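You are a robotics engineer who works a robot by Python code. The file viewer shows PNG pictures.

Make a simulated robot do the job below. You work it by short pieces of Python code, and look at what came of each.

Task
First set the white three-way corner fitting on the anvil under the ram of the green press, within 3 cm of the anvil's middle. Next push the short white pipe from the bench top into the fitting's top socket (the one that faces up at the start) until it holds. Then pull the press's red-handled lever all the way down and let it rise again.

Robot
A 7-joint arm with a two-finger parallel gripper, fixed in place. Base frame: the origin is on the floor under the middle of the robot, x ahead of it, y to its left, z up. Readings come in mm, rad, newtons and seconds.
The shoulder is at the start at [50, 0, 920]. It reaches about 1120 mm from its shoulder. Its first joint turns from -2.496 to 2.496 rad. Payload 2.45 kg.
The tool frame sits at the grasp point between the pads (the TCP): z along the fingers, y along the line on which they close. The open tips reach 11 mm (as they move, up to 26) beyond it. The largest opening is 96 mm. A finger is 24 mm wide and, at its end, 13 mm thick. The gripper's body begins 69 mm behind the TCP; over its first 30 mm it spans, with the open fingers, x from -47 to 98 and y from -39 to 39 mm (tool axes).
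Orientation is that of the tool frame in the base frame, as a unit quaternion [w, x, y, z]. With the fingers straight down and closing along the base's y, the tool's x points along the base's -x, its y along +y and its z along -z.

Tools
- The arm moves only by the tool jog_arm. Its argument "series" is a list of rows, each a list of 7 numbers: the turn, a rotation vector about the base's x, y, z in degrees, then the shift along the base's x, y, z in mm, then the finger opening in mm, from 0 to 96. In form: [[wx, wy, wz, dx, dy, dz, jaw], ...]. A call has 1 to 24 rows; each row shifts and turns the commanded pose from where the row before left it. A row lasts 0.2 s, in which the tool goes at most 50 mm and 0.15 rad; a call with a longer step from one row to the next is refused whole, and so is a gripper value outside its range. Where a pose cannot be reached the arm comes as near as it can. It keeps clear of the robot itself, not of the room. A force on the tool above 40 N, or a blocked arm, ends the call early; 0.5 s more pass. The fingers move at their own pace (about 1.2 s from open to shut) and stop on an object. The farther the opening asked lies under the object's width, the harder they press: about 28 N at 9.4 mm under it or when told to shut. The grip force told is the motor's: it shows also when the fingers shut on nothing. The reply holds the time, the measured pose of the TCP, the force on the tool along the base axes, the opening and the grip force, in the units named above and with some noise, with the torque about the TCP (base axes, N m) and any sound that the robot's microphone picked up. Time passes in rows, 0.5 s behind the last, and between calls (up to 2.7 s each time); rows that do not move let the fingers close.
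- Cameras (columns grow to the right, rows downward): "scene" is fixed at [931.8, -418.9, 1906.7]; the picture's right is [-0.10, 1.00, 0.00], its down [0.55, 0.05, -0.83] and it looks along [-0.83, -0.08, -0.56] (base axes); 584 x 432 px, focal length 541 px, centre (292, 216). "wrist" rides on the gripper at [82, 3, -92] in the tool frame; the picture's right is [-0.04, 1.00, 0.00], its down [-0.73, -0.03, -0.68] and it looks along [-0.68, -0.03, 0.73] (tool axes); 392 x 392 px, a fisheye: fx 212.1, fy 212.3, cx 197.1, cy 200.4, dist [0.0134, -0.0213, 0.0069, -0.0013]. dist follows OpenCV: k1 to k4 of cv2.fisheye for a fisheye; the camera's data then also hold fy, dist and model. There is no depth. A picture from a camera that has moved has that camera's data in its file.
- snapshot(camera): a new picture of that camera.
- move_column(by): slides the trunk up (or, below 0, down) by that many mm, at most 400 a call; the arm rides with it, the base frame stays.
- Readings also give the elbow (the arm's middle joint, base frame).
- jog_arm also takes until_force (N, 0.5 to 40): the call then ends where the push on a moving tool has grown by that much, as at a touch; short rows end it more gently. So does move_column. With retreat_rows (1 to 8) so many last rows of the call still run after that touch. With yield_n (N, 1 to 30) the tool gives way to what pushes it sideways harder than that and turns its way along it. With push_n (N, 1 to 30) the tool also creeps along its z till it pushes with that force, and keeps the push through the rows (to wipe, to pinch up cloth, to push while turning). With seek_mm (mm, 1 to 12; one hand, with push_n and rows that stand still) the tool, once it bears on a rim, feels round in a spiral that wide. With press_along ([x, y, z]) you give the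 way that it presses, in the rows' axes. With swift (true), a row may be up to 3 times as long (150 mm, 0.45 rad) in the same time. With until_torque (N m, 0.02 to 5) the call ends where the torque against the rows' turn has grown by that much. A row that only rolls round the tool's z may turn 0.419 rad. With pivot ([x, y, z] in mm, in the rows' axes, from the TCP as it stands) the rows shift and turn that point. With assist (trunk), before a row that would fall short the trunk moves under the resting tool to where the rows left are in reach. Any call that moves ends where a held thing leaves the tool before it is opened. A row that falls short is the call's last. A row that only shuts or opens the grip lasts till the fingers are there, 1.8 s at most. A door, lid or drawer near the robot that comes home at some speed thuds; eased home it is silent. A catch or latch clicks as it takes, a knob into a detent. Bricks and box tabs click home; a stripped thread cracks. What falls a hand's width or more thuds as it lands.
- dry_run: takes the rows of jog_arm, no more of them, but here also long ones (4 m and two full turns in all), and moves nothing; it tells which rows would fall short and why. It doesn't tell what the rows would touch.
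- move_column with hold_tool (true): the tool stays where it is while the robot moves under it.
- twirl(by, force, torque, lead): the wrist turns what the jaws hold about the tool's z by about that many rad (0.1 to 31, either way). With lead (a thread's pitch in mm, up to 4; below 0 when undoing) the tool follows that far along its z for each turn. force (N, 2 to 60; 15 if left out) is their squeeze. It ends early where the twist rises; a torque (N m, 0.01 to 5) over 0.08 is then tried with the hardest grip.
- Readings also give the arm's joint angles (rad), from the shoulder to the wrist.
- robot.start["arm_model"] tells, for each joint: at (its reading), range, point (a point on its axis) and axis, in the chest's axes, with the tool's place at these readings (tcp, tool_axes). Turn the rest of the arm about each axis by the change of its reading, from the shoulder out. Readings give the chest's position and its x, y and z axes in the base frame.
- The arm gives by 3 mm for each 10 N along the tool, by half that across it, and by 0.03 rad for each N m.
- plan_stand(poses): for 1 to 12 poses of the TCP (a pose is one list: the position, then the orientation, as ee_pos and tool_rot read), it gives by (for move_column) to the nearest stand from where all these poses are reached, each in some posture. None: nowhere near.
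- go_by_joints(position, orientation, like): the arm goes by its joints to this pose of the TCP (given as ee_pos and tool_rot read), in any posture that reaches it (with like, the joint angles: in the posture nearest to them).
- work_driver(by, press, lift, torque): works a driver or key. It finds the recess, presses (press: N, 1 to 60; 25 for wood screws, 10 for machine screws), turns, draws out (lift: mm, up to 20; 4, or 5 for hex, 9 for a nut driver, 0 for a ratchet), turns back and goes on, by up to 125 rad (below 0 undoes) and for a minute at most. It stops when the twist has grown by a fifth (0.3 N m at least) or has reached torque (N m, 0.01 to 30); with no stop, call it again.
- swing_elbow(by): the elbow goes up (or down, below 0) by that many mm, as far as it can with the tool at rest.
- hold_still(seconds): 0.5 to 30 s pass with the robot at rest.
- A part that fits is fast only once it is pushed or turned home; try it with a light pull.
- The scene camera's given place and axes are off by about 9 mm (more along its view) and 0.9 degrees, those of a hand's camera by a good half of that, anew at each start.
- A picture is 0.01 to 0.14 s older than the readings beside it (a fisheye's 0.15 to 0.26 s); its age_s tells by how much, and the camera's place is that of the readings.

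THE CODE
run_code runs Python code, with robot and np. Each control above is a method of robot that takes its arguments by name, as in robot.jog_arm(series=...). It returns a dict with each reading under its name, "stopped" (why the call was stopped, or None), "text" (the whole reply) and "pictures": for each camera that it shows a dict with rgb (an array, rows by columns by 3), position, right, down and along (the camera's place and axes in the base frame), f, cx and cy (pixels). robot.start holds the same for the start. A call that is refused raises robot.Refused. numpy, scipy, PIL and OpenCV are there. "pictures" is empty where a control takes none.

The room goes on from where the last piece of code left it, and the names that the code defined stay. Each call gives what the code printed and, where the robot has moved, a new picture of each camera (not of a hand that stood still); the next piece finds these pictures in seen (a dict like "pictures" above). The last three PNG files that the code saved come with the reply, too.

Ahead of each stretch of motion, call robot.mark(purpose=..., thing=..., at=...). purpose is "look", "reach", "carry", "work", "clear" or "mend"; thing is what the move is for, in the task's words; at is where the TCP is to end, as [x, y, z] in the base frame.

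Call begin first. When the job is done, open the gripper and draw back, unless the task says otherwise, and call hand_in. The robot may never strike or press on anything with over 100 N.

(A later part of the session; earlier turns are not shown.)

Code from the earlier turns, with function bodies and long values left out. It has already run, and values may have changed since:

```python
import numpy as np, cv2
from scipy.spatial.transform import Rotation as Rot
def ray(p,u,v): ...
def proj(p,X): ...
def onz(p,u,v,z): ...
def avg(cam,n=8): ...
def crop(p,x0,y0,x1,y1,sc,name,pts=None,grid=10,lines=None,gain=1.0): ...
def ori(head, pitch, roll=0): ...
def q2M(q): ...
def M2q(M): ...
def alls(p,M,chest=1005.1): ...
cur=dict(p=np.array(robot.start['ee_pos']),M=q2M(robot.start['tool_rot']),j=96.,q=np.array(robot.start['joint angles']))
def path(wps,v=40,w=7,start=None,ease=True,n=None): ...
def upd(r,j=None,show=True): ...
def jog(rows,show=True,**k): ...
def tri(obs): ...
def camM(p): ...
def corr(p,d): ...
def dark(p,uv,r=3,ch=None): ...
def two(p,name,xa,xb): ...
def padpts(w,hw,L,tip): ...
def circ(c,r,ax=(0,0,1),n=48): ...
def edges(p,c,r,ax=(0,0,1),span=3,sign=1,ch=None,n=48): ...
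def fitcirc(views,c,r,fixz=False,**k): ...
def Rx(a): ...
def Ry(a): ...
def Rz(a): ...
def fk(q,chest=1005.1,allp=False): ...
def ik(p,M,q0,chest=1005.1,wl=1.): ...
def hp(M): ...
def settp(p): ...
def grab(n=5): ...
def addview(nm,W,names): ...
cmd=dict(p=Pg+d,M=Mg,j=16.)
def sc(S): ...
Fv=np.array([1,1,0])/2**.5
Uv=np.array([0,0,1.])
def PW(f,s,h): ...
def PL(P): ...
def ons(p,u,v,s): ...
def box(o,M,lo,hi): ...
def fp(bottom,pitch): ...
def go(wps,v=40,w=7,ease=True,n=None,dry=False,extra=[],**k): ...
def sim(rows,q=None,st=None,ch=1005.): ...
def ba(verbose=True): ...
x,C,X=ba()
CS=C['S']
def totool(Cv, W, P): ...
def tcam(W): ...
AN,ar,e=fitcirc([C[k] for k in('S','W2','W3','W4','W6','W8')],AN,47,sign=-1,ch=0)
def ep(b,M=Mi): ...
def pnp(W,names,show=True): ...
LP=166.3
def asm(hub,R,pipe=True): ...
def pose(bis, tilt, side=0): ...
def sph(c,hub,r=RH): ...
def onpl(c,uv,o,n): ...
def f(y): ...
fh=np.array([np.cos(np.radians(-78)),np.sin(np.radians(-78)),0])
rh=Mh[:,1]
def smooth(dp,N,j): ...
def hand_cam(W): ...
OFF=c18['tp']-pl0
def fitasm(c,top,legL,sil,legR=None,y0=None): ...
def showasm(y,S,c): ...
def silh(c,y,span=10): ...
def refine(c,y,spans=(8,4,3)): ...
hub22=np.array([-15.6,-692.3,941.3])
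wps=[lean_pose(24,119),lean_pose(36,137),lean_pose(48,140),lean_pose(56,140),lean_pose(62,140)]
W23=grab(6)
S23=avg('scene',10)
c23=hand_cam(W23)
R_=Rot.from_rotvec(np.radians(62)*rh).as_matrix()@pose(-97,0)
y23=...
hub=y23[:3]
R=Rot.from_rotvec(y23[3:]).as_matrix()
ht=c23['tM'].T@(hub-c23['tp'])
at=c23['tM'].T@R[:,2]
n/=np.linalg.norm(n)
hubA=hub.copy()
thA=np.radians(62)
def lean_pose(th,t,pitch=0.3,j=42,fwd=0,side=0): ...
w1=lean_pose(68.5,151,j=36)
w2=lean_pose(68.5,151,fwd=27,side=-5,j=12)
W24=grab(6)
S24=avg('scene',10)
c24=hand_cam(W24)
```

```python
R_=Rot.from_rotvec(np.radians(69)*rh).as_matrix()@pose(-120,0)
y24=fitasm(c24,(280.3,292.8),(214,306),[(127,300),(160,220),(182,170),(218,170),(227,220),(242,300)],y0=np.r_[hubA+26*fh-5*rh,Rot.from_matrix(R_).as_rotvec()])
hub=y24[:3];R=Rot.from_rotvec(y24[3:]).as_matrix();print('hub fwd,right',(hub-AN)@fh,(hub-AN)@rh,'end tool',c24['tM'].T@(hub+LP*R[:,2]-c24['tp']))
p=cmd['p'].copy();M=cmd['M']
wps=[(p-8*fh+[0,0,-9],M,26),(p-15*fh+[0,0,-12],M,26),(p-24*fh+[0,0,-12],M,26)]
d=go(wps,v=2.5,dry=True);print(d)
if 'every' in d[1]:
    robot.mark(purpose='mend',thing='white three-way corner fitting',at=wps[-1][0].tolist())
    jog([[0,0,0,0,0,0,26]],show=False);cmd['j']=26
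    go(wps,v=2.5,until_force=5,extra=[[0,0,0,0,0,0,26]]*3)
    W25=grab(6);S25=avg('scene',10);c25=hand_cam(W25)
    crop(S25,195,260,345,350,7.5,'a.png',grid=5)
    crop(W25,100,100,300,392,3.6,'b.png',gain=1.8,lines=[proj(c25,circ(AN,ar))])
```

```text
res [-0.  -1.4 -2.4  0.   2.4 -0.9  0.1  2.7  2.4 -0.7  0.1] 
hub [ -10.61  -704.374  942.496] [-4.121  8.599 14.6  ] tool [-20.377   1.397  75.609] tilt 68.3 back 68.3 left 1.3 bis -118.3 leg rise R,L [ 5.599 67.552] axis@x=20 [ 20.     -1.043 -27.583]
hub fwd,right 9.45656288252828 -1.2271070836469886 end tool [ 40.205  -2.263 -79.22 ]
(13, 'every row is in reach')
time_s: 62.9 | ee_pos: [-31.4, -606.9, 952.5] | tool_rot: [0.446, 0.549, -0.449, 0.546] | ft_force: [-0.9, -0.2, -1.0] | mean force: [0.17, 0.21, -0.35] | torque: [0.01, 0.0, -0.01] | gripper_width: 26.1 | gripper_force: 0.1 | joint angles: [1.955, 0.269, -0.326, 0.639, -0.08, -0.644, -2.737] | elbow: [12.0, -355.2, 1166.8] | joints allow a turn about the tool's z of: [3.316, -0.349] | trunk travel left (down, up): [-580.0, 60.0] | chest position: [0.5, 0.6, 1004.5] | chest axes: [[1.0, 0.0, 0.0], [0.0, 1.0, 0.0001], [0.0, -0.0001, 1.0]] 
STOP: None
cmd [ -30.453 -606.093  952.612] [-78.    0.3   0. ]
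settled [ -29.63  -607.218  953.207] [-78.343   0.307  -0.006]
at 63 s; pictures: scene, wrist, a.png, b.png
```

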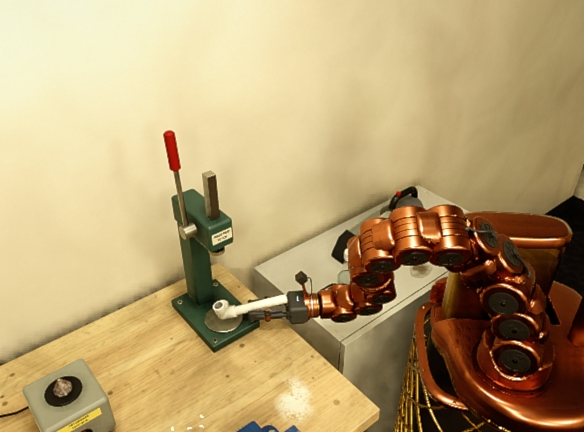

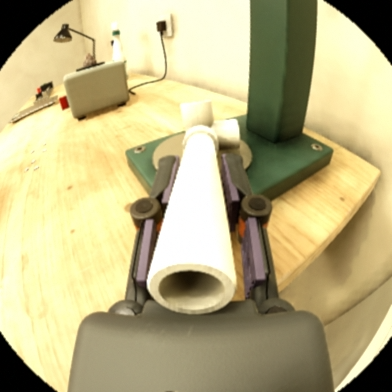

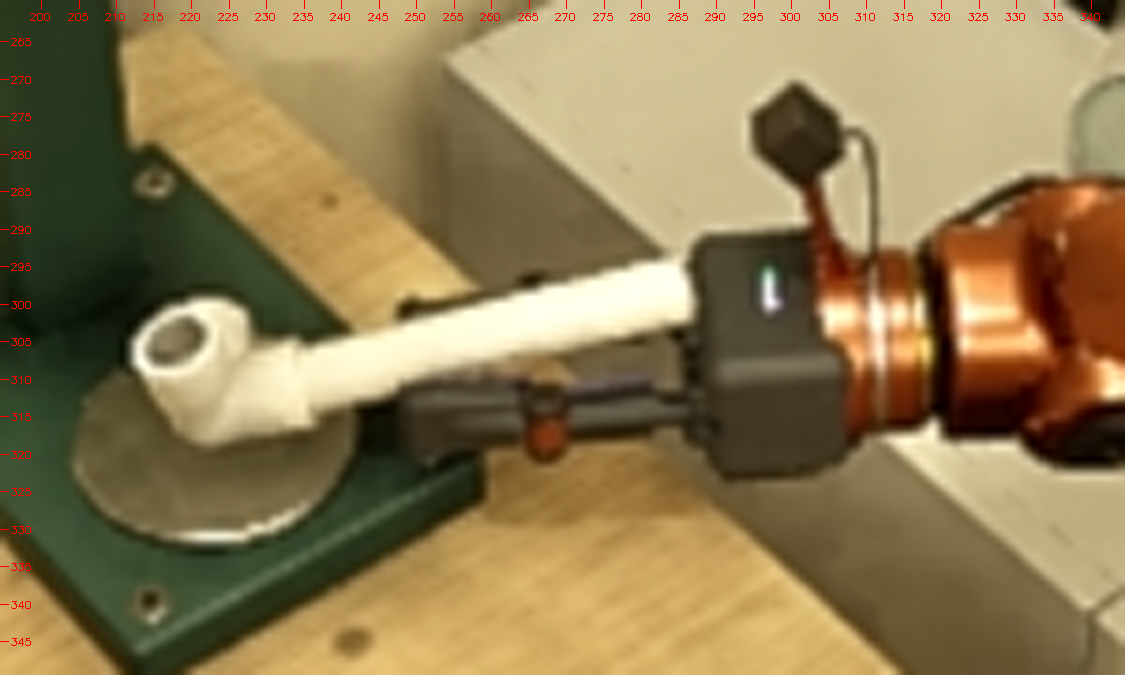

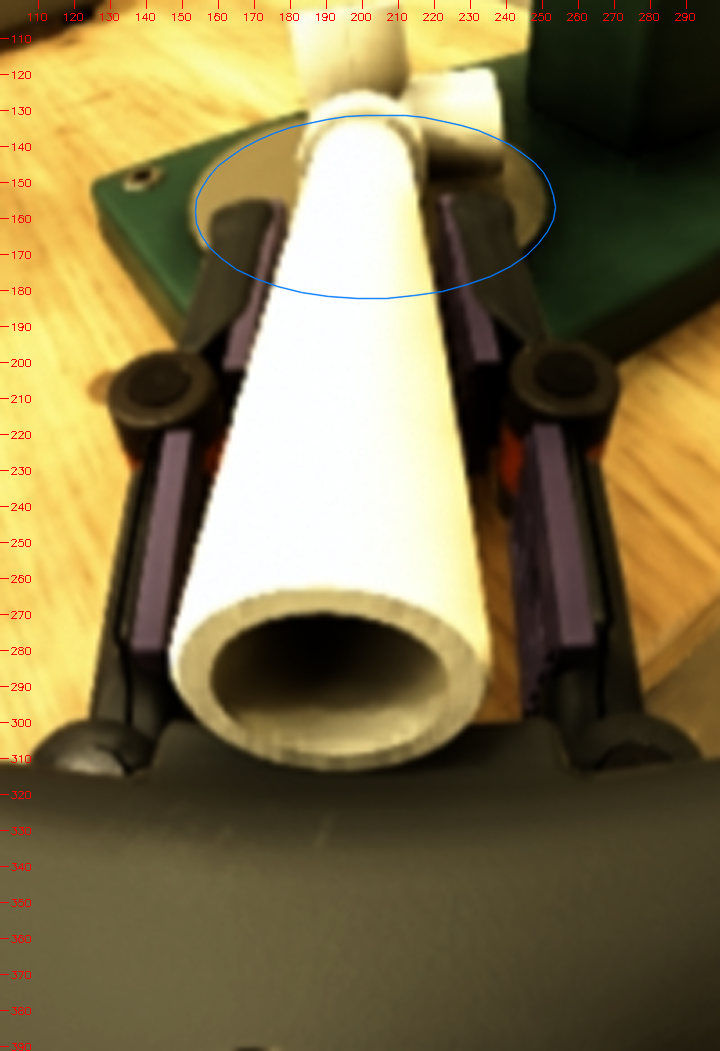

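```python
R_=Rot.from_rotvec(np.radians(78)*rh).as_matrix()@pose(-120,0)
y25=fitasm(c25,(286,298),(217.6,304.5),[(147.5,280),(162,220),(177,165),(219,165),(226,220),(235,275)],y0=np.r_[hub-4*fh,Rot.from_matrix(R_).as_rotvec()])
hub=y25[:3];R=Rot.from_rotvec(y25[3:]).as_matrix();print('hub fwd,right',(hub-AN)@fh,(hub-AN)@rh,'end tool',c25['tM'].T@(hub+LP*R[:,2]-c25['tp']))
p=cmd['p'].copy()
wps=[(p-8*fh+[0,0,-3],ori(-78,1.5),26)]
d=go(wps,v=3,dry=True);print(d)
if 'every' in d[1]:
    go(wps,v=3,until_force=5,extra=[[0,0,0,0,0,0,26]]*3)
    W26=grab(6);S26=avg('scene',10);c26=hand_cam(W26)
    crop(S26,195,260,345,350,7.5,'a.png',grid=5)
    crop(W26,100,70,300,362,3.6,'b.png',gain=1.8,lines=[proj(c26,circ(AN,ar))])
```

```text
res [-0.9 -0.4 -0.7 -0.   2.9 -2.5 -0.1  4.5  4.7 -1.8 -1. ] 
hub [ -10.47  -697.747  942.726] [ 0.664  4.012 14.831] tool [-8.055 -0.118 93.092] tilt 75.8 back 75.8 left 0.5 bis -124.7 leg rise R,L [-1.112 75.77 ] axis@x=20 [ 20.     -1.191 -20.403]
hub fwd,right 3.003558530106892 -2.7421750393151743 end tool [ 31.85   -1.644 -68.342]
(4, 'every row is in reach')
time_s: 64.5 | ee_pos: [-32.1, -599.2, 950.6] | tool_rot: [0.442, 0.553, -0.452, 0.543] | ft_force: [0.0, 0.6, -0.6] | mean force: [0.24, -0.4, -0.11] | torque: [-0.03, -0.01, -0.04] | gripper_width: 26.1 | gripper_force: 0.0 | joint angles: [1.977, 0.265, -0.264, 0.641, -0.218, -0.637, -2.848] | elbow: [-13.7, -354.0, 1175.8] | joints allow a turn about the tool's z of: [2.967, -0.175] | trunk travel left (down, up): [-580.0, 60.0] | chest position: [0.5, -0.6, 1003.9] | chest axes: [[1.0, 0.0, 0.0001], [0.0, 1.0, 0.0001], [-0.0001, -0.0001, 1.0]] 
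STOP: None
cmd [ -32.116 -598.268  949.612] [-78.    1.5   0. ]
settled [ -31.395 -601.742  949.249] [-78.312   1.099  -0.163]
at 65 s; pictures: scene, wrist, a.png, b.png
```

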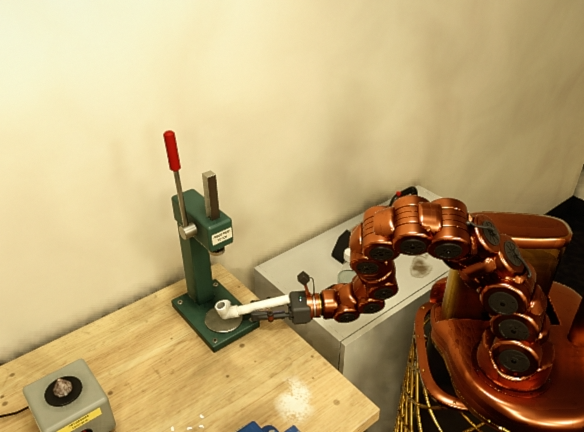

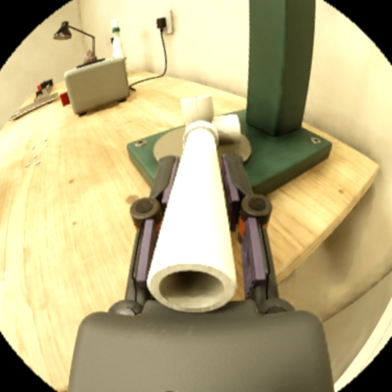

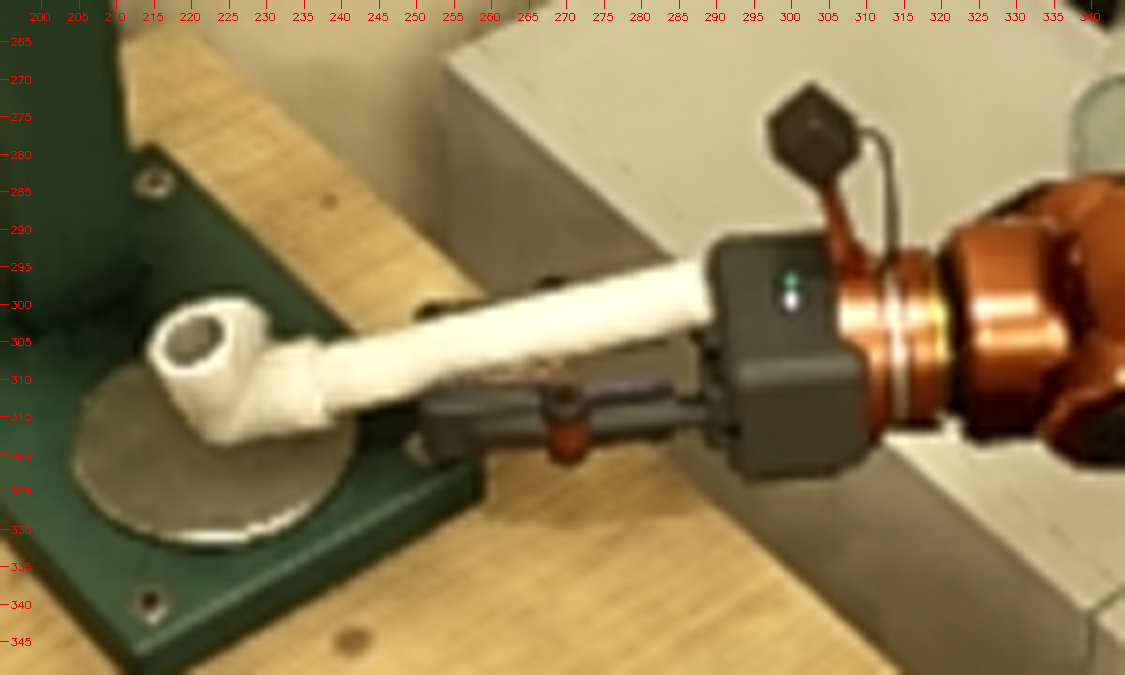

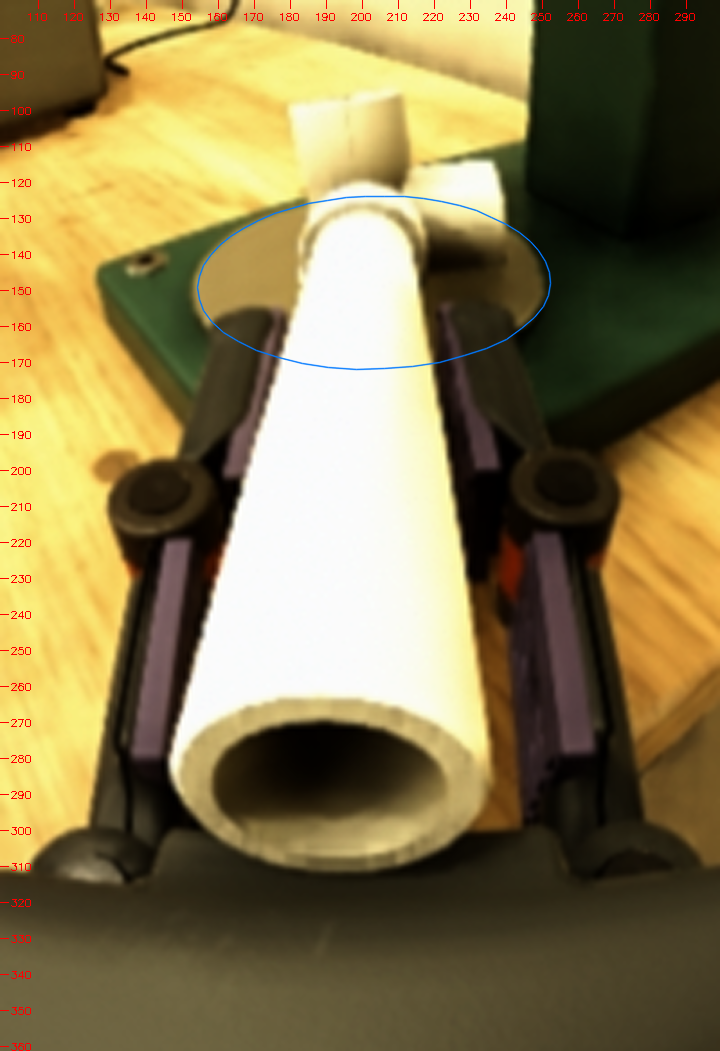

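```python
p=cmd['p'].copy()
a1=(p+18*fh+1.5*rh+[0,0,-4],ori(-78,8),26)
a2=(a1[0]-27*fh+[0,0,1],ori(-78,14),32);a3=(a1[0]-38*fh+[0,0,3],ori(-78,17),36)
rows=path([a1],v=6,w=2.5,start=(cmd['p'],cmd['M'],26))+[[0,0,0,0,0,0,26]]+path([a2],n=1,start=a1)+path([a3],n=1,start=a2)+[[0,0,0,0,0,0,36]]*3
d=robot.dry_run(series=rows)['text'];print(d,len(rows))
if 'every' in d:
    robot.mark(purpose='mend',thing='white three-way corner fitting',at=a3[0].tolist())
    jog(rows);cmd.update(p=a3[0],M=a3[1],j=36)
    W27=grab(6);S27=avg('scene',10);c27=hand_cam(W27)
    crop(S27,195,260,345,350,7.5,'a.png',grid=5)
    crop(W27,100,40,300,332,3.6,'b.png',gain=1.8,lines=[proj(c27,circ(AN,ar))])
```

```text
every row is in reach 11
time_s: 66.8 | ee_pos: [-36.8, -580.8, 948.8] | tool_rot: [0.377, 0.624, -0.504, 0.463] | ft_force: [0.5, 0.1, -0.6] | mean force: [0.47, -0.17, -0.38] | torque: [-0.03, 0.02, 0.04] | gripper_width: 36.3 | gripper_force: 0.0 | joint angles: [1.998, 0.201, -0.185, 0.641, -0.475, -0.487, -2.89] | elbow: [-33.5, -321.6, 1246.8] | joints allow a turn about the tool's z of: [1.92, -0.175] | trunk travel left (down, up): [-580.0, 60.0] | chest position: [0.1, -0.2, 1006.6] | chest axes: [[1.0, 0.0, 0.0001], [0.0, 1.0, 0.0001], [-0.0001, -0.0001, 1.0]] 
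STOP: None
settled [ -36.279 -580.666  948.276] [-78.104  16.681   0.12 ]
at 67 s; pictures: scene, wrist, a.png, b.png
```

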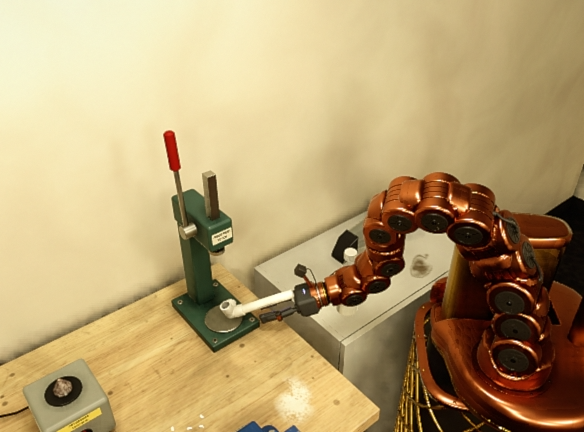

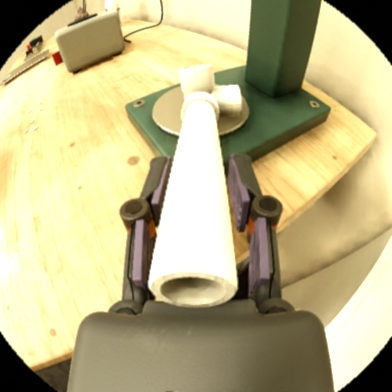

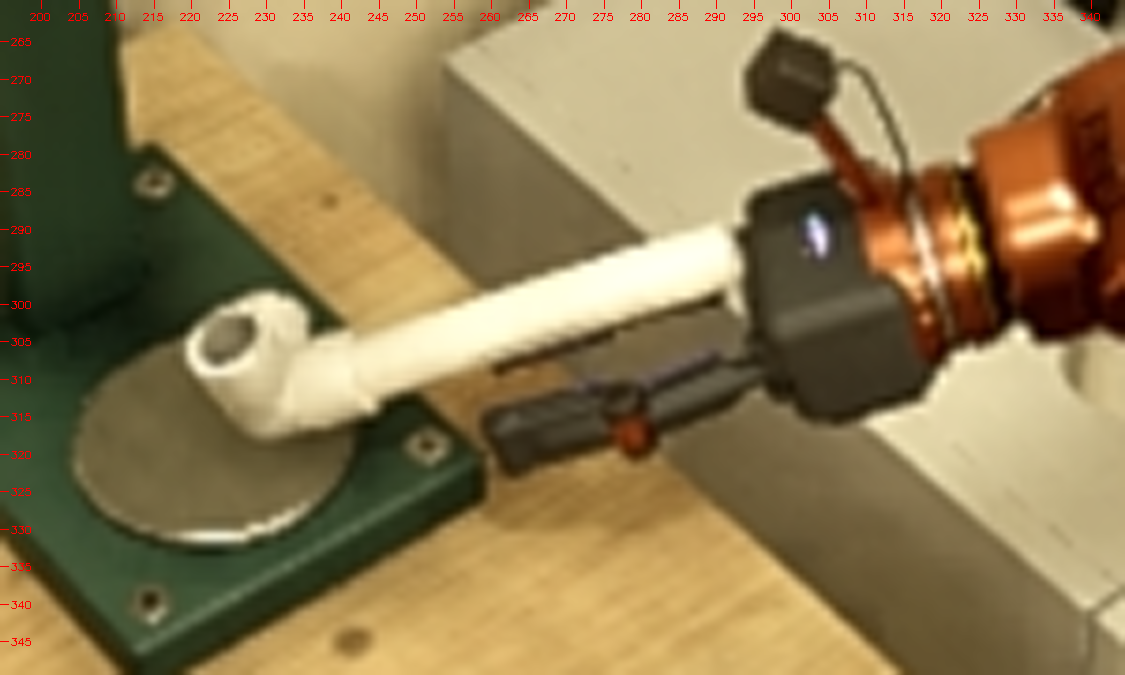

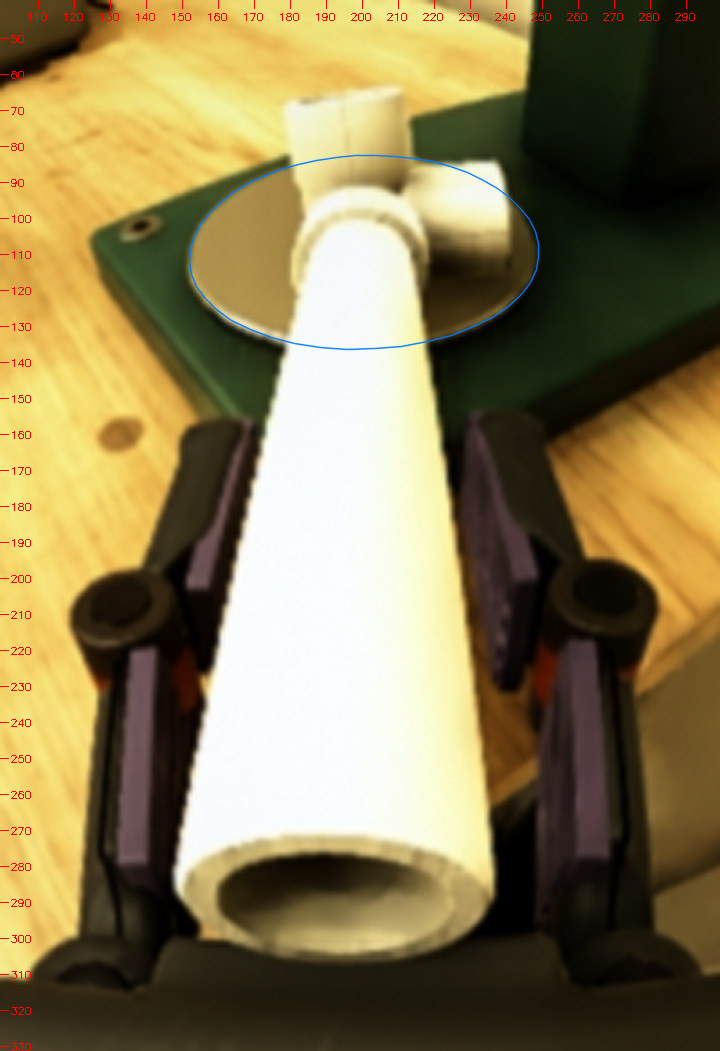

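```python
p=cmd['p'].copy()
a1=(np.r_[(p+24*fh)[:2],953.],ori(-78,37),14);a2=(a1[0]-9*fh,a1[1],14)
rows=[[0,0,0,0,0,0,14]]+path([a1],v=6,w=4,start=(cmd['p'],cmd['M'],14))+path([a2],n=2,start=a1)+[[0,0,0,0,0,0,14]]*2
d=robot.dry_run(series=rows)['text'];print(d,len(rows))
if 'every' in d:
    robot.mark(purpose='mend',thing='white three-way corner fitting',at=a2[0].tolist())
    jog(rows);cmd.update(p=a2[0],M=a2[1],j=14)
    W28=grab(6);S28=avg('scene',10);c28=hand_cam(W28)
    crop(S28,195,250,345,350,7.5,'a.png',grid=5)
    crop(W28,100,20,300,332,3.4,'b.png',gain=1.8,lines=[proj(c28,circ(AN,ar))])
```

```text
every row is in reach 11
time_s: 69.6 | ee_pos: [-34.5, -593.9, 952.6] | tool_rot: [0.281, 0.695, -0.563, 0.348] | ft_force: [0.5, 0.0, 0.6] | mean force: [-0.45, 0.05, -0.43] | torque: [0.0, -0.03, -0.01] | gripper_width: 14.3 | gripper_force: 0.3 | joint angles: [1.965, 0.157, -0.22, 0.571, -0.75, -0.281, -2.48] | elbow: [3.3, -313.9, 1305.2] | joints allow a turn about the tool's z of: [6.283, -1.047] | trunk travel left (down, up): [-580.0, 60.0] | chest position: [0.1, -0.2, 1006.6] | chest axes: [[1.0, 0.0, 0.0001], [0.0, 1.0, 0.0001], [-0.0001, -0.0001, 1.0]] 
STOP: None
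settled [ -33.972 -595.248  951.998] [-77.911  36.93   -0.145]
at 70 s; pictures: scene, wrist, a.png, b.png
```

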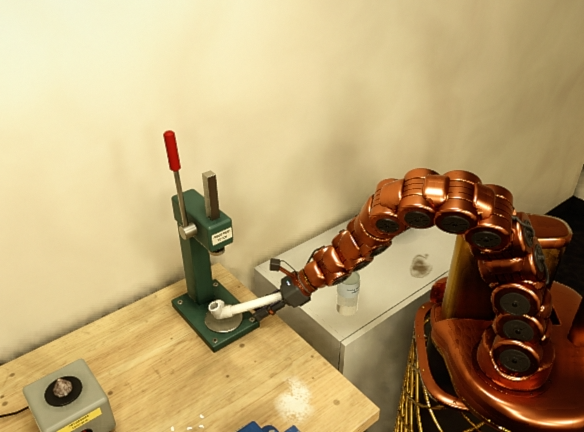

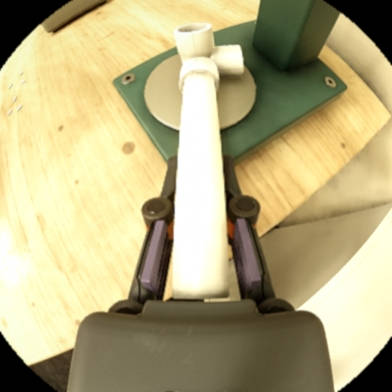

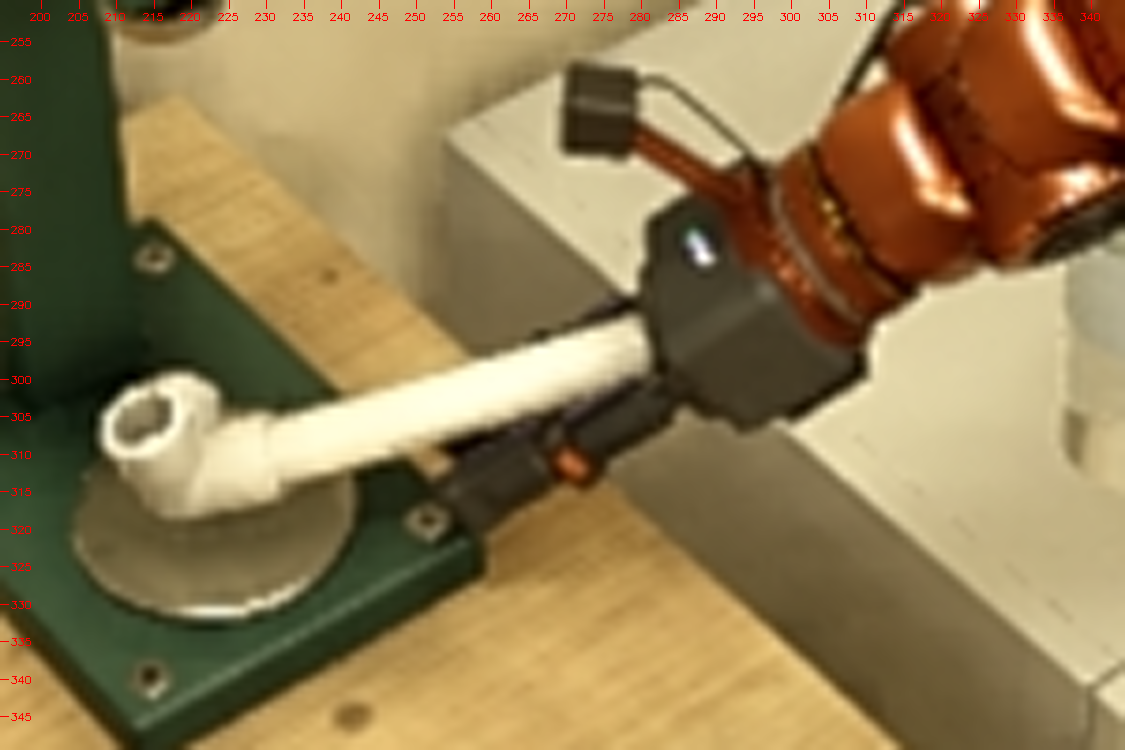

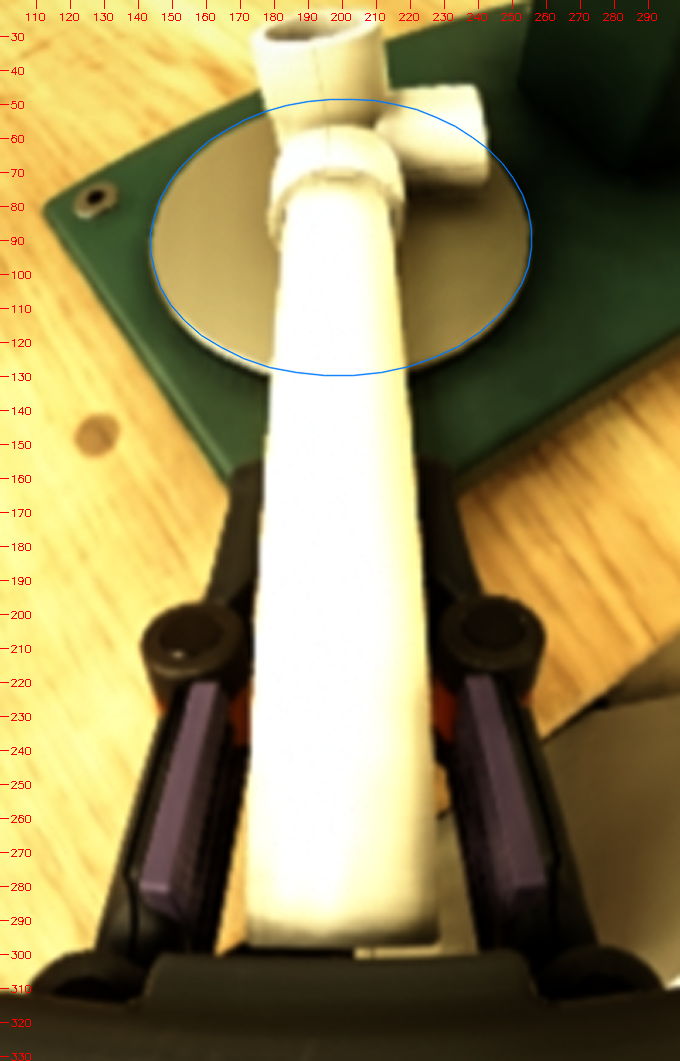

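```python
p=cmd['p'].copy()
a1=(np.r_[(p+2*fh)[:2],945.],ori(-78,14),14)
d=go([a1],v=5,w=5,dry=True);print(d)
if 'every' in d[1]:
    robot.mark(purpose='mend',thing='white three-way corner fitting',at=a1[0].tolist())
    go([a1],v=5,w=5,extra=[[0,0,0,0,0,0,j] for j in(17,20,23,26,26,26)])
    W29=grab(6);S29=avg('scene',10);c29=hand_cam(W29)
    crop(S29,195,250,345,350,7.5,'a.png',grid=5)
    crop(W29,100,50,300,332,3.6,'b.png',gain=1.8,lines=[proj(c29,circ(AN,ar))])
```

```text
(6, 'every row is in reach')
time_s: 72.1 | ee_pos: [-34.6, -596.6, 944.7] | tool_rot: [0.389, 0.612, -0.497, 0.477] | ft_force: [0.2, 0.6, -0.1] | mean force: [0.17, -0.03, -0.03] | torque: [0.01, 0.03, -0.02] | gripper_width: 26.3 | gripper_force: 0.1 | joint angles: [1.972, 0.218, -0.279, 0.634, -0.314, -0.524, -2.758] | elbow: [-1.7, -337.6, 1220.1] | joints allow a turn about the tool's z of: [2.269, -0.349] | trunk travel left (down, up): [-580.0, 60.0] | chest position: [0.1, -0.2, 1007.0] | chest axes: [[1.0, 0.0, 0.0001], [0.0, 1.0, 0.0001], [-0.0001, -0.0001, 1.0]] 
STOP: None
cmd [ -34.207 -595.645  945.   ] [-78.  14.   0.]
settled [ -34.074 -597.466  945.009] [-78.364  14.108   0.081]
at 72 s; pictures: scene, wrist, a.png, b.png
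```

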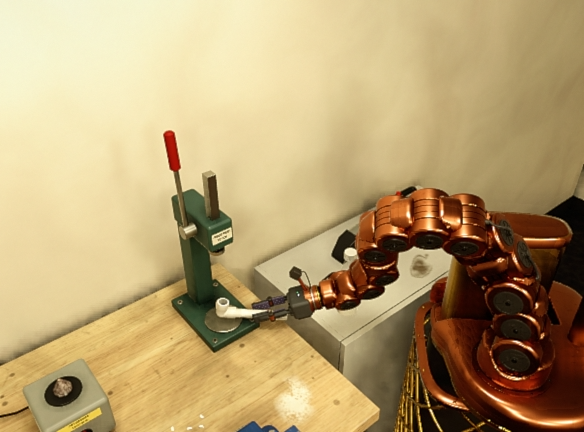

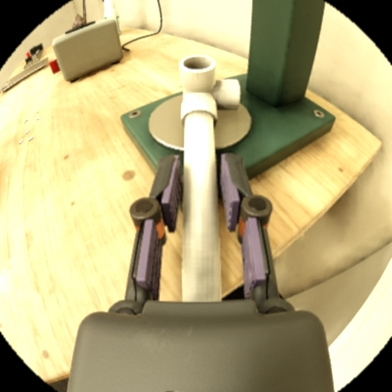

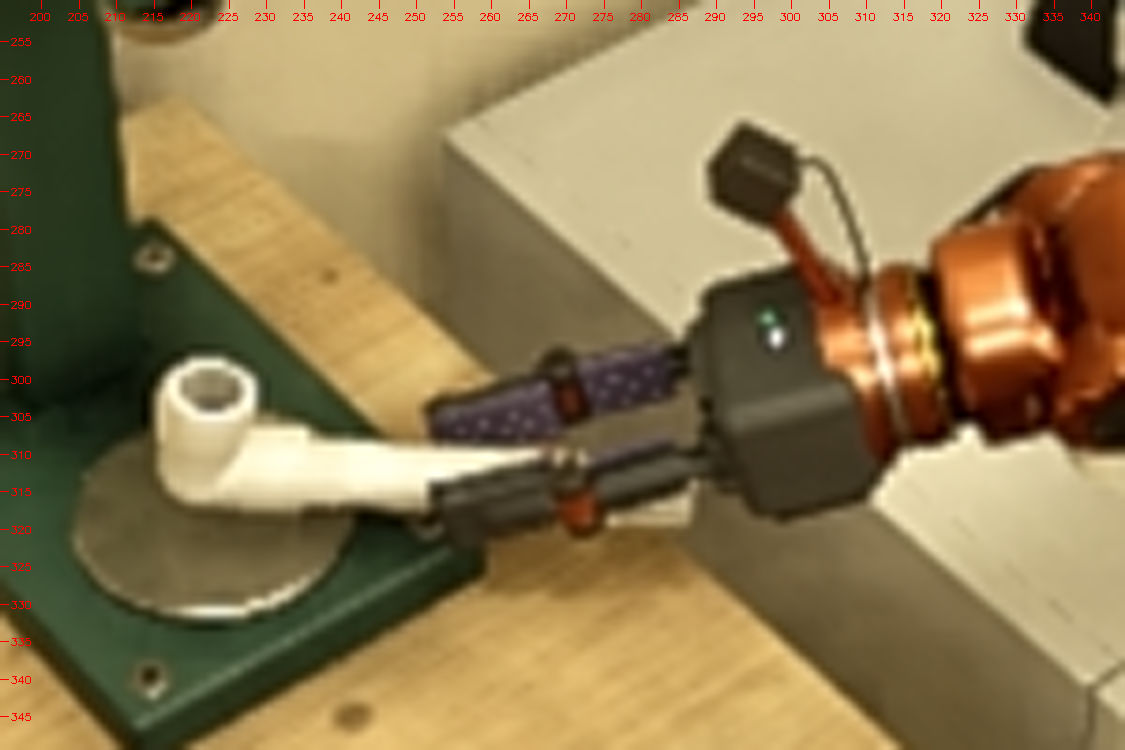

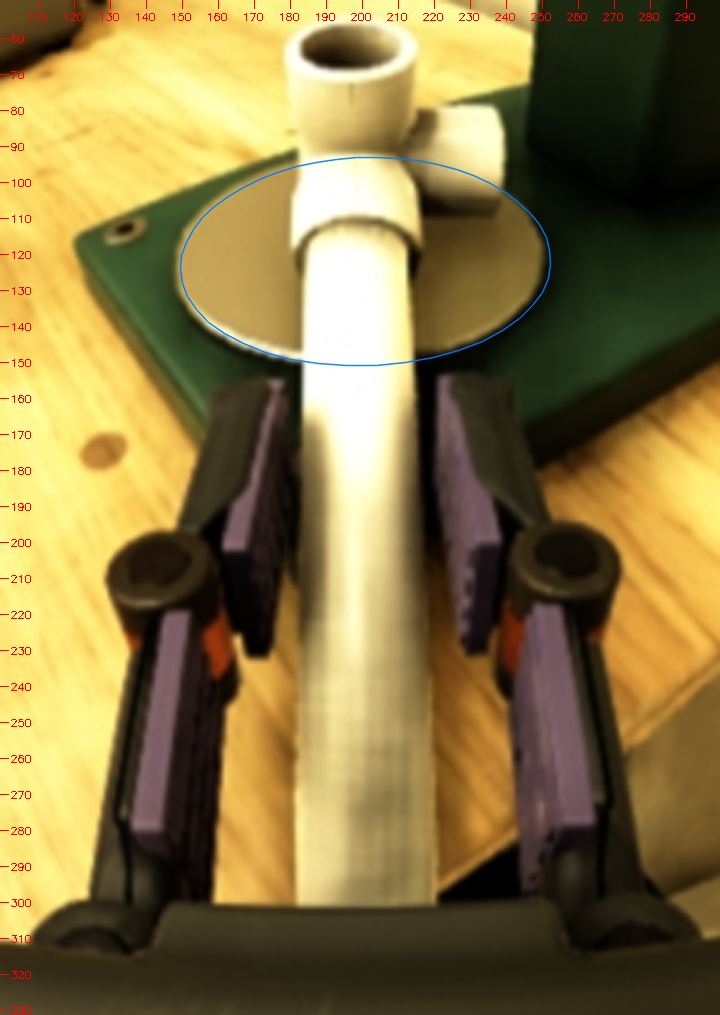

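```python
R_=Rot.from_rotvec(np.radians(98)*rh).as_matrix()@pose(-123,0)
y29=fitasm(c29,(286.3,314.5),(222.8,301.5),[(183.5,140),(183,220),(181.5,295),(214,140),(218,220),(220.5,295)],legR=(237,93.5),y0=np.r_[AN+5*fh+[0,0,19],Rot.from_matrix(R_).as_rotvec()])
LV=dict(f=-42.,s=50.,h=269.,a0=-4.1,r=203.)
def lever_pose(ang,M0,j=0,depth=8):
    piv=PW(LV['f'],LV['s'],LV['h']);a=np.radians(LV['a0'])
    g=LV['r']*(np.sin(a)*Fv+np.cos(a)*Uv)-depth*M0[:,2]
    Rr=Rot.from_rotvec(np.radians(ang)*np.cross(Uv,Fv)).as_matrix()
    return (piv+Rr@g,Rr@M0,j)
p=cmd['p'].copy()
for hd,pt in[(-80,5),(-95,5),(-95,20),(-110,5),(-110,20),(-135,5),(-135,20),(-135,-10),(-60,10)]:
    M0=ori(hd,pt);g=lever_pose(0,M0)
    wp=[(p+[0,0,70],ori(-78,22),50),(np.array([30,-600,1200.]),ori((-78+hd)/2,18),50),(g[0]-110*M0[:,2]+[0,0,8],M0,50),g]
    rows=[];st=(cmd['p'],cmd['M'],50)
    for w_ in wp+[lever_pose(a,M0) for a in range(10,151,10)]: rows+=path([w_],n=1,start=st);st=w_
    print(hd,pt,robot.dry_run(series=rows)['text'][:260])
    q=cur['q'].copy();qs=[]
    for w_ in wp+[lever_pose(a,M0) for a in range(15,136,15)]:
        q,e=ik(w_[0],w_[1],q,wl=.5);qs.append(np.r_[q,e])
    print(np.array(qs)[[3,6,9,12]].round(2))
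```

```text
res [ 1.4  0.7 -1.9  3.4  3.7 -1.2  4.8  4.5 -1.8 -0.1  3.1 -0.1 -1.1] 
hub [ -11.287 -698.728  943.157] [-0.607  4.128 15.261] tool [ 24.877  -0.615 101.845] tilt 97.2 back 82.8 left 0.0 bis -128.7 leg rise R,L [-5.642 80.837] axis@x=20 [20.    -0.626 89.267]
-80 5 would fall short: row 11, 12, 13, 14, 15, 16, 17, 18, 19 (row 11: joint 3, 7 at its end (1 is at the shoulder); short by 24.0 mm and 0.122 rad; another posture of the arm reaches the last pose; with assist the robot looks for a place from which the rows are in
[[  1.93   0.15  -0.08   0.29  -1.55  -0.16  -1.47   0.  ]
 [  1.84   0.06  -0.43   0.53   0.05  -0.43  -2.92   0.  ]
 [  1.61   0.21  -0.63   0.65   0.92  -0.68  -3.   117.18]
 [  1.45   0.36  -0.63   0.65   1.61  -0.68  -3.   368.5 ]]
-95 5 would fall short: row 10, 11, 12, 13, 14, 15, 16, 17, 18, 19 (row 10: joint 3, 7 at its end (1 is at the shoulder); short by 27.0 mm and 0.14 rad; another posture of the arm reaches the last pose; with assist the robot looks for a place from which the rows are
[[  1.86   0.13  -0.14   0.3   -1.69  -0.04  -1.2    0.  ]
 [  1.63   0.09  -0.37   0.54  -2.7    0.43  -0.07   0.  ]
 [  1.74   0.24  -0.63   0.54  -2.18   0.68  -0.4   41.97]
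 [  2.16   0.31  -0.63   0.42  -2.86   0.68  -1.4  187.42]]
-95 20 would fall short: row 14, 15, 16, 17, 18, 19 (row 14: joint 3, 6 at its end (1 is at the shoulder); short by 16.0 mm and 0.087 rad; the last pose is in reach with the trunk moved by 50.0 mm; with assist the robot looks for a place from which the rows are in re
[[  1.21   0.16   0.24   0.18  -0.59   0.21  -3.     5.6 ]
 [  1.42   0.06  -0.06   0.53  -2.79   0.34  -0.64   0.  ]
 [  1.53   0.26  -0.53   0.58  -2.09   0.68  -0.38   0.  ]
 [  2.25   0.35  -0.63   0.37  -2.86   0.68  -1.42 141.57]]
-110 5 would fall short: row 12, 13, 14, 15, 16, 17, 18, 19 (row 12: joint 3, 6 at its end (1 is at the shoulder); short by 3.0 mm and 0.017 rad; no clear posture reaches the last pose from here; it does with the tool turned by [0.157, -0.105, -0.192] rad about the b
[[  1.92   0.14  -0.27   0.26  -0.63   0.1   -2.01   0.  ]
 [  1.5    0.13  -0.34   0.51  -2.3    0.45  -0.3    0.  ]
 [  1.74   0.27  -0.63   0.49  -1.99   0.68  -0.44  63.75]
 [  2.23   0.33  -0.63   0.36  -2.86   0.68  -1.34 232.97]]
-110 20 would fall short: row 14, 15, 16, 17, 18, 19 (row 14: joint 3, 6 at its end (1 is at the shoulder); short by 34.0 mm and 0.157 rad; the last pose is in reach with the trunk moved by -100.0 mm; with assist the robot looks for a place from which the rows are in 
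[[  1.61   0.19  -0.05   0.18  -0.46   0.25  -2.58   0.  ]
 [  1.51   0.09  -0.41   0.49  -2.08   0.3   -0.44   0.  ]
 [  1.67   0.3   -0.62   0.49  -1.83   0.68  -0.42   0.  ]
 [  2.29   0.38  -0.63   0.32  -2.86   0.68  -1.33 184.85]]
-135 5 would fall short: row 12, 13, 14, 15, 16, 17, 18, 19 (row 12: joint 3, 6 at its end (1 is at the shoulder); short by 33.0 mm and 0.175 rad; no clear posture reaches the last pose from here; with assist the robot looks for a place from which the rows are in rea
[[  1.79   0.25  -0.28   0.12  -0.93   0.37  -1.9    0.  ]
 [  1.48   0.21  -0.36   0.4   -1.79   0.52  -0.65   0.  ]
 [  1.75   0.29  -0.63   0.41  -1.75   0.68  -0.47 112.17]
 [  2.32   0.4   -0.63   0.26  -2.86   0.68  -1.16 301.34]]
-135 20 would fall short: row 13, 14, 15, 16, 17, 18, 19 (row 13: joint 3, 6 at its end (1 is at the shoulder); short by 32.0 mm and 0.157 rad; no clear posture reaches the last pose from here; with assist the robot looks for a place from which the rows are in reach)
[[  1.41   0.35  -0.04  -0.06  -0.91   0.49  -2.44   1.07]
 [  1.82   0.65  -0.63  -0.26  -2.28   0.4   -2.32  48.02]
 [  2.23   0.56  -0.63   0.12  -2.86   0.68  -1.26  60.83]
 [  2.34   0.45  -0.63   0.24  -2.86   0.68  -1.12 247.32]]
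-135 -10 would fall short: row 11, 12, 13, 14, 15, 16, 17, 18, 19 (row 11: joint 3, 6 at its end (1 is at the shoulder); short by 34.0 mm and 0.175 rad; no clear posture reaches the last pose from here; with assist the robot looks for a place from which the rows are in
[[  2.33   0.01  -0.63   0.31   1.08  -0.03  -3.   125.25]
 [  1.67   0.17  -0.63   0.51   1.38  -0.51  -3.   127.91]
 [  1.52   0.27  -0.63   0.55   1.66  -0.68  -3.   210.08]
 [  1.29   0.35  -0.63   0.65   1.93  -0.68  -3.   457.07]]
-60 10 would fall short: row 11, 12, 13, 14, 15, 16, 17, 18, 19 (row 11: joint 3, 7 at its end (1 is at the shoulder); short by 4.0 mm and 0.017 rad; another posture of the arm reaches the last pose; with assist the robot looks for a place from which the rows are in 
[[  2.03   0.23  -0.04   0.17  -1.88  -0.33  -1.19   0.  ]
 [  1.92   0.06  -0.13   0.47  -0.89  -0.34  -2.92   0.  ]
 [  2.     0.02  -0.63   0.55  -0.19  -0.55  -3.   129.92]
 [  2.46   0.65  -0.43  -0.24  -2.14  -0.49  -3.   215.53]]
at 72 s; pictures: scene, wrist
```

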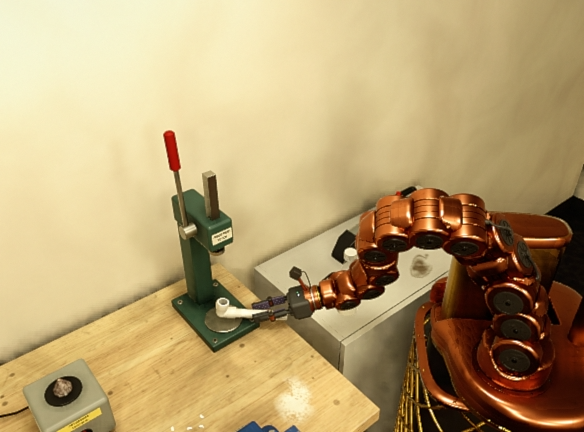

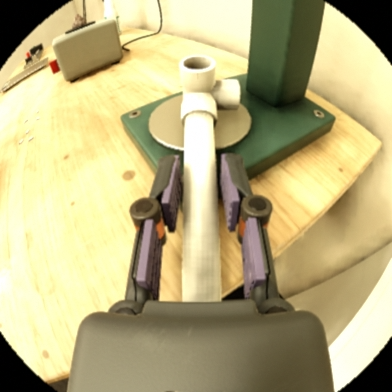

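```python
import re
def tryg(hd,pt,ro,show=False):
    M0=ori(hd,pt,ro);g=lever_pose(0,M0)
    wp=[(p+[0,0,70],ori(-78,24),50),(np.array([10,-590,1150.]),ori((-156+hd)/3,22,ro/3),50),(np.array([-20,-600,1330.]),ori((-78+2*hd)/3,(22+pt)/2,2*ro/3),50),(g[0]-90*M0[:,2]+[0,0,30],M0,50),g]
    rows=[];st=(cmd['p'],cmd['M'],50)
    for w_ in wp+[lever_pose(a,M0) for a in range(10,161,10)]: rows+=path([w_],n=1,start=st);st=w_
    t=robot.dry_run(series=rows)['text'];m_=re.search(r'row (\d+): ([^(;]*)',t)
    return (170,'') if not m_ else ((int(m_.group(1))-6)*10,m_.group(2))
for ro in(0,180):
    for hd in(-45,-60,-75,-90,-105):
        print(ro,hd,[(pt,)+tryg(hd,pt,ro) for pt in(0,20,40)])
```

```text
0 -45 [(0, 70, 'joint 3, 7 at its end '), (20, -20, "the arm can't take that pose from this posture"), (40, -20, "the arm can't take that pose from this posture")]
0 -60 [(0, 60, 'joint 3, 7 at its end '), (20, 70, 'joint 3, 7 at its end '), (40, -20, "the arm can't take that pose from this posture")]
0 -75 [(0, 60, 'joint 3, 7 at its end '), (20, 60, 'joint 3, 7 at its end '), (40, -20, "the arm can't take that pose from this posture")]
0 -90 [(0, 50, 'joint 3, 7 at its end '), (20, 30, 'joint 3, 5 at its end '), (40, -20, 'joint 5 at its end ')]
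0 -105 [(0, 70, 'joint 3, 6 at its end '), (20, 90, 'joint 3, 6 at its end '), (40, -20, 'joint 7 at its end ')]
180 -45 [(0, 170, ''), (20, -20, "the arm can't take that pose from this posture"), (40, -20, "the arm can't take that pose from this posture")]
180 -60 [(0, 60, 'joint 5, 7 at its end '), (20, 170, ''), (40, -20, "the arm can't take that pose from this posture")]
180 -75 [(0, 40, 'joint 5, 7 at its end '), (20, 170, ''), (40, -20, "the arm can't take that pose from this posture")]
180 -90 [(0, 120, 'joint 6 at its end '), (20, 120, 'joint 3, 6 at its end '), (40, -20, "the arm can't take that pose from this posture")]
180 -105 [(0, 90, 'joint 3, 6 at its end '), (20, 90, 'joint 3, 6 at its end '), (40, -20, "the arm can't take that pose from this posture")]
at 72 s; pictures: scene, wrist
```

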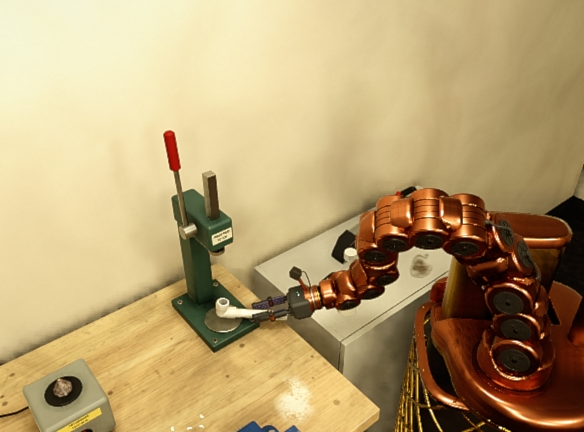

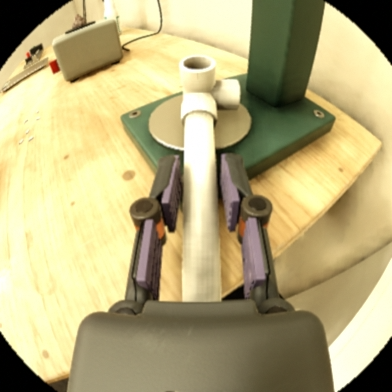

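```python
def sdbox(P,lo,hi):
    d=np.maximum(np.array(lo)-P,P-np.array(hi));return np.linalg.norm(np.maximum(d,0),axis=-1)+np.minimum(d.max(-1),0)
def gridbox(lo,hi,n=4): return np.stack(np.meshgrid(*[np.linspace(a,b,n) for a,b in zip(lo,hi)]),-1).reshape(-1,3)
HP=np.vstack([gridbox([-13,-46,-69],[13,46,26],6),gridbox([-47,-42,-150],[40,42,-69],6),gridbox([72,-12,-120],[110,17,-84]),gridbox([-45,-48,-260],[45,48,-150],5)])
def clear(pose_):
    P=PL(pose_[0]+HP@pose_[1].T)
    return min(sdbox(P,[-150,-31,243],[31,31,312]).min(),sdbox(P,[-11,-11,300],[11,11,420]).min(),sdbox(P,[-19,-19,110],[19,19,245]).min())
lift=(p+[3,4,62],ori(-78,22),44)
for hd,pt in[(-45,0),(-50,8),(-55,12),(-60,15),(-65,15)]:
    M0=ori(hd,pt,180);g=lever_pose(0,M0,50)
    wp=[(np.array([0,-585,1140.]),ori(-72,24,62),50),(np.array([-25,-610,1290.]),ori(-64,18,122),50),(g[0]-62*M0[:,2]+50*Fv+[0,0,-5],ori(hd-2,pt+1,168),50),(g[0]-55*M0[:,2],M0,50)]
    rows=[];st=(cmd['p'],cmd['M'],50)
    for w_ in [lift]+wp+[g]+[lever_pose(a,M0) for a in list(range(15,136,15))+list(range(120,-1,-15))]: rows+=path([w_],n=1,start=st);st=w_
    print(hd,pt,robot.dry_run(series=rows)['text'][:200])
    rr=path(wp,v=30,w=8.2,start=lift);pp,MM=lift[0].copy(),lift[1].copy();cl=[];q=cur['q'].copy()
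    for r_ in rr:
        MM=Rot.from_rotvec(np.radians(r_[:3])).as_matrix()@MM;pp=pp+r_[3:6];cl.append(clear((pp,MM)));q,e=ik(pp,MM,q,wl=.5)
    print('  rows',len(rr),'max turn',max(np.linalg.norm(r_[:3]) for r_ in rr),'clear way',min(cl),'arc',min(clear(lever_pose(a,M0)) for a in range(0,125,5)))
    for a in range(0,136,15):
        w_=lever_pose(a,M0);q,e=ik(w_[0],w_[1],q,wl=.5)
        if a%45==0: print('  ',a,q.round(2),round(e,1))
```

```text
-45 0 would fall short: row 11, 12, 13, 14, 15, 16, 17, 18, 19 (row 11: joint 3, 7 at its end (1 is at the shoulder); short by 9.0 mm and 0.052 rad; another posture of the arm reaches the last pose; with as
  rows 24 max turn 7.854255672378097 clear way 12.045842455084655 arc 13.720900531424464
   0 [ 1.98  0.3   0.04  0.1  -1.7  -0.43  1.83] 0.0
   45 [ 1.88  0.13  0.06  0.38 -1.52 -0.38  0.43] 0.0
   90 [ 1.87  0.11  0.02  0.52 -1.23 -0.41 -0.92] 0.0
   135 [ 1.94  0.24 -0.01  0.5  -1.18 -0.47 -1.96] 0.0
-50 8 would fall short: row 11, 12, 13, 14, 15, 16, 17, 18, 19 (row 11: joint 3, 5, 7 at its end (1 is at the shoulder); short by 16.0 mm and 0.087 rad; another posture of the arm reaches the last pose; wit
  rows 23 max turn 8.058263673413764 clear way 17.10379137075005 arc 23.729677243203295
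   0 [ 1.97  0.29  0.03  0.09 -1.9  -0.41  1.99] 0.0
   45 [ 1.81  0.09  0.07  0.41 -1.48 -0.3   0.37] 0.0
   90 [ 1.82  0.1   0.01  0.57 -0.96 -0.43 -1.11] 0.0
   135 [ 1.94  0.26 -0.01  0.51 -1.07 -0.54 -2.08] 0.0
-55 12 would fall short: row 11, 12, 13, 14, 15, 16, 17, 18, 19 (row 11: joint 5, 7 at its end (1 is at the shoulder); short by 28.0 mm and 0.14 rad; another posture of the arm reaches the last pose; with as
  rows 23 max turn 8.036089750849442 clear way 18.501767655121057 arc 27.38941294010177
   0 [ 1.95  0.27  0.02  0.11 -2.01 -0.39  2.06] 0.0
   45 [ 1.76  0.07  0.07  0.44 -1.32 -0.25  0.25] 0.0
   90 [ 1.79  0.1   0.    0.59 -0.79 -0.47 -1.21] 0.0
   135 [ 1.93  0.29  0.01  0.51 -1.09 -0.57 -2.12] 0.0
-60 15 every row is in reach
  rows 23 max turn 8.070427823518473 clear way 19.283517414305916 arc 30.123104103327417
   0 [ 1.94  0.25  0.01  0.12 -2.11 -0.36  2.14] 0.0
   45 [ 1.7   0.06  0.09  0.46 -1.12 -0.21  0.07] 0.0
   90 [ 1.75  0.11  0.    0.61 -0.67 -0.51 -1.27] 0.0
   135 [ 1.91  0.32  0.05  0.49 -1.14 -0.6  -2.13] 0.0
-65 15 every row is in reach
  rows 23 max turn 8.145511335183674 clear way 19.05527973271433 arc 30.282900834120156
   0 [ 1.93  0.22 -0.    0.16 -2.13 -0.32  2.14] 0.0
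   45 [ 1.73  0.05  0.01  0.48 -0.83 -0.25 -0.05] 0.0
   90 [ 1.74  0.13 -0.    0.61 -0.63 -0.56 -1.28] 0.0
   135 [ 1.88  0.34  0.08  0.47 -1.23 -0.61 -2.1 ] 0.0
at 72 s; pictures: scene, wrist
```

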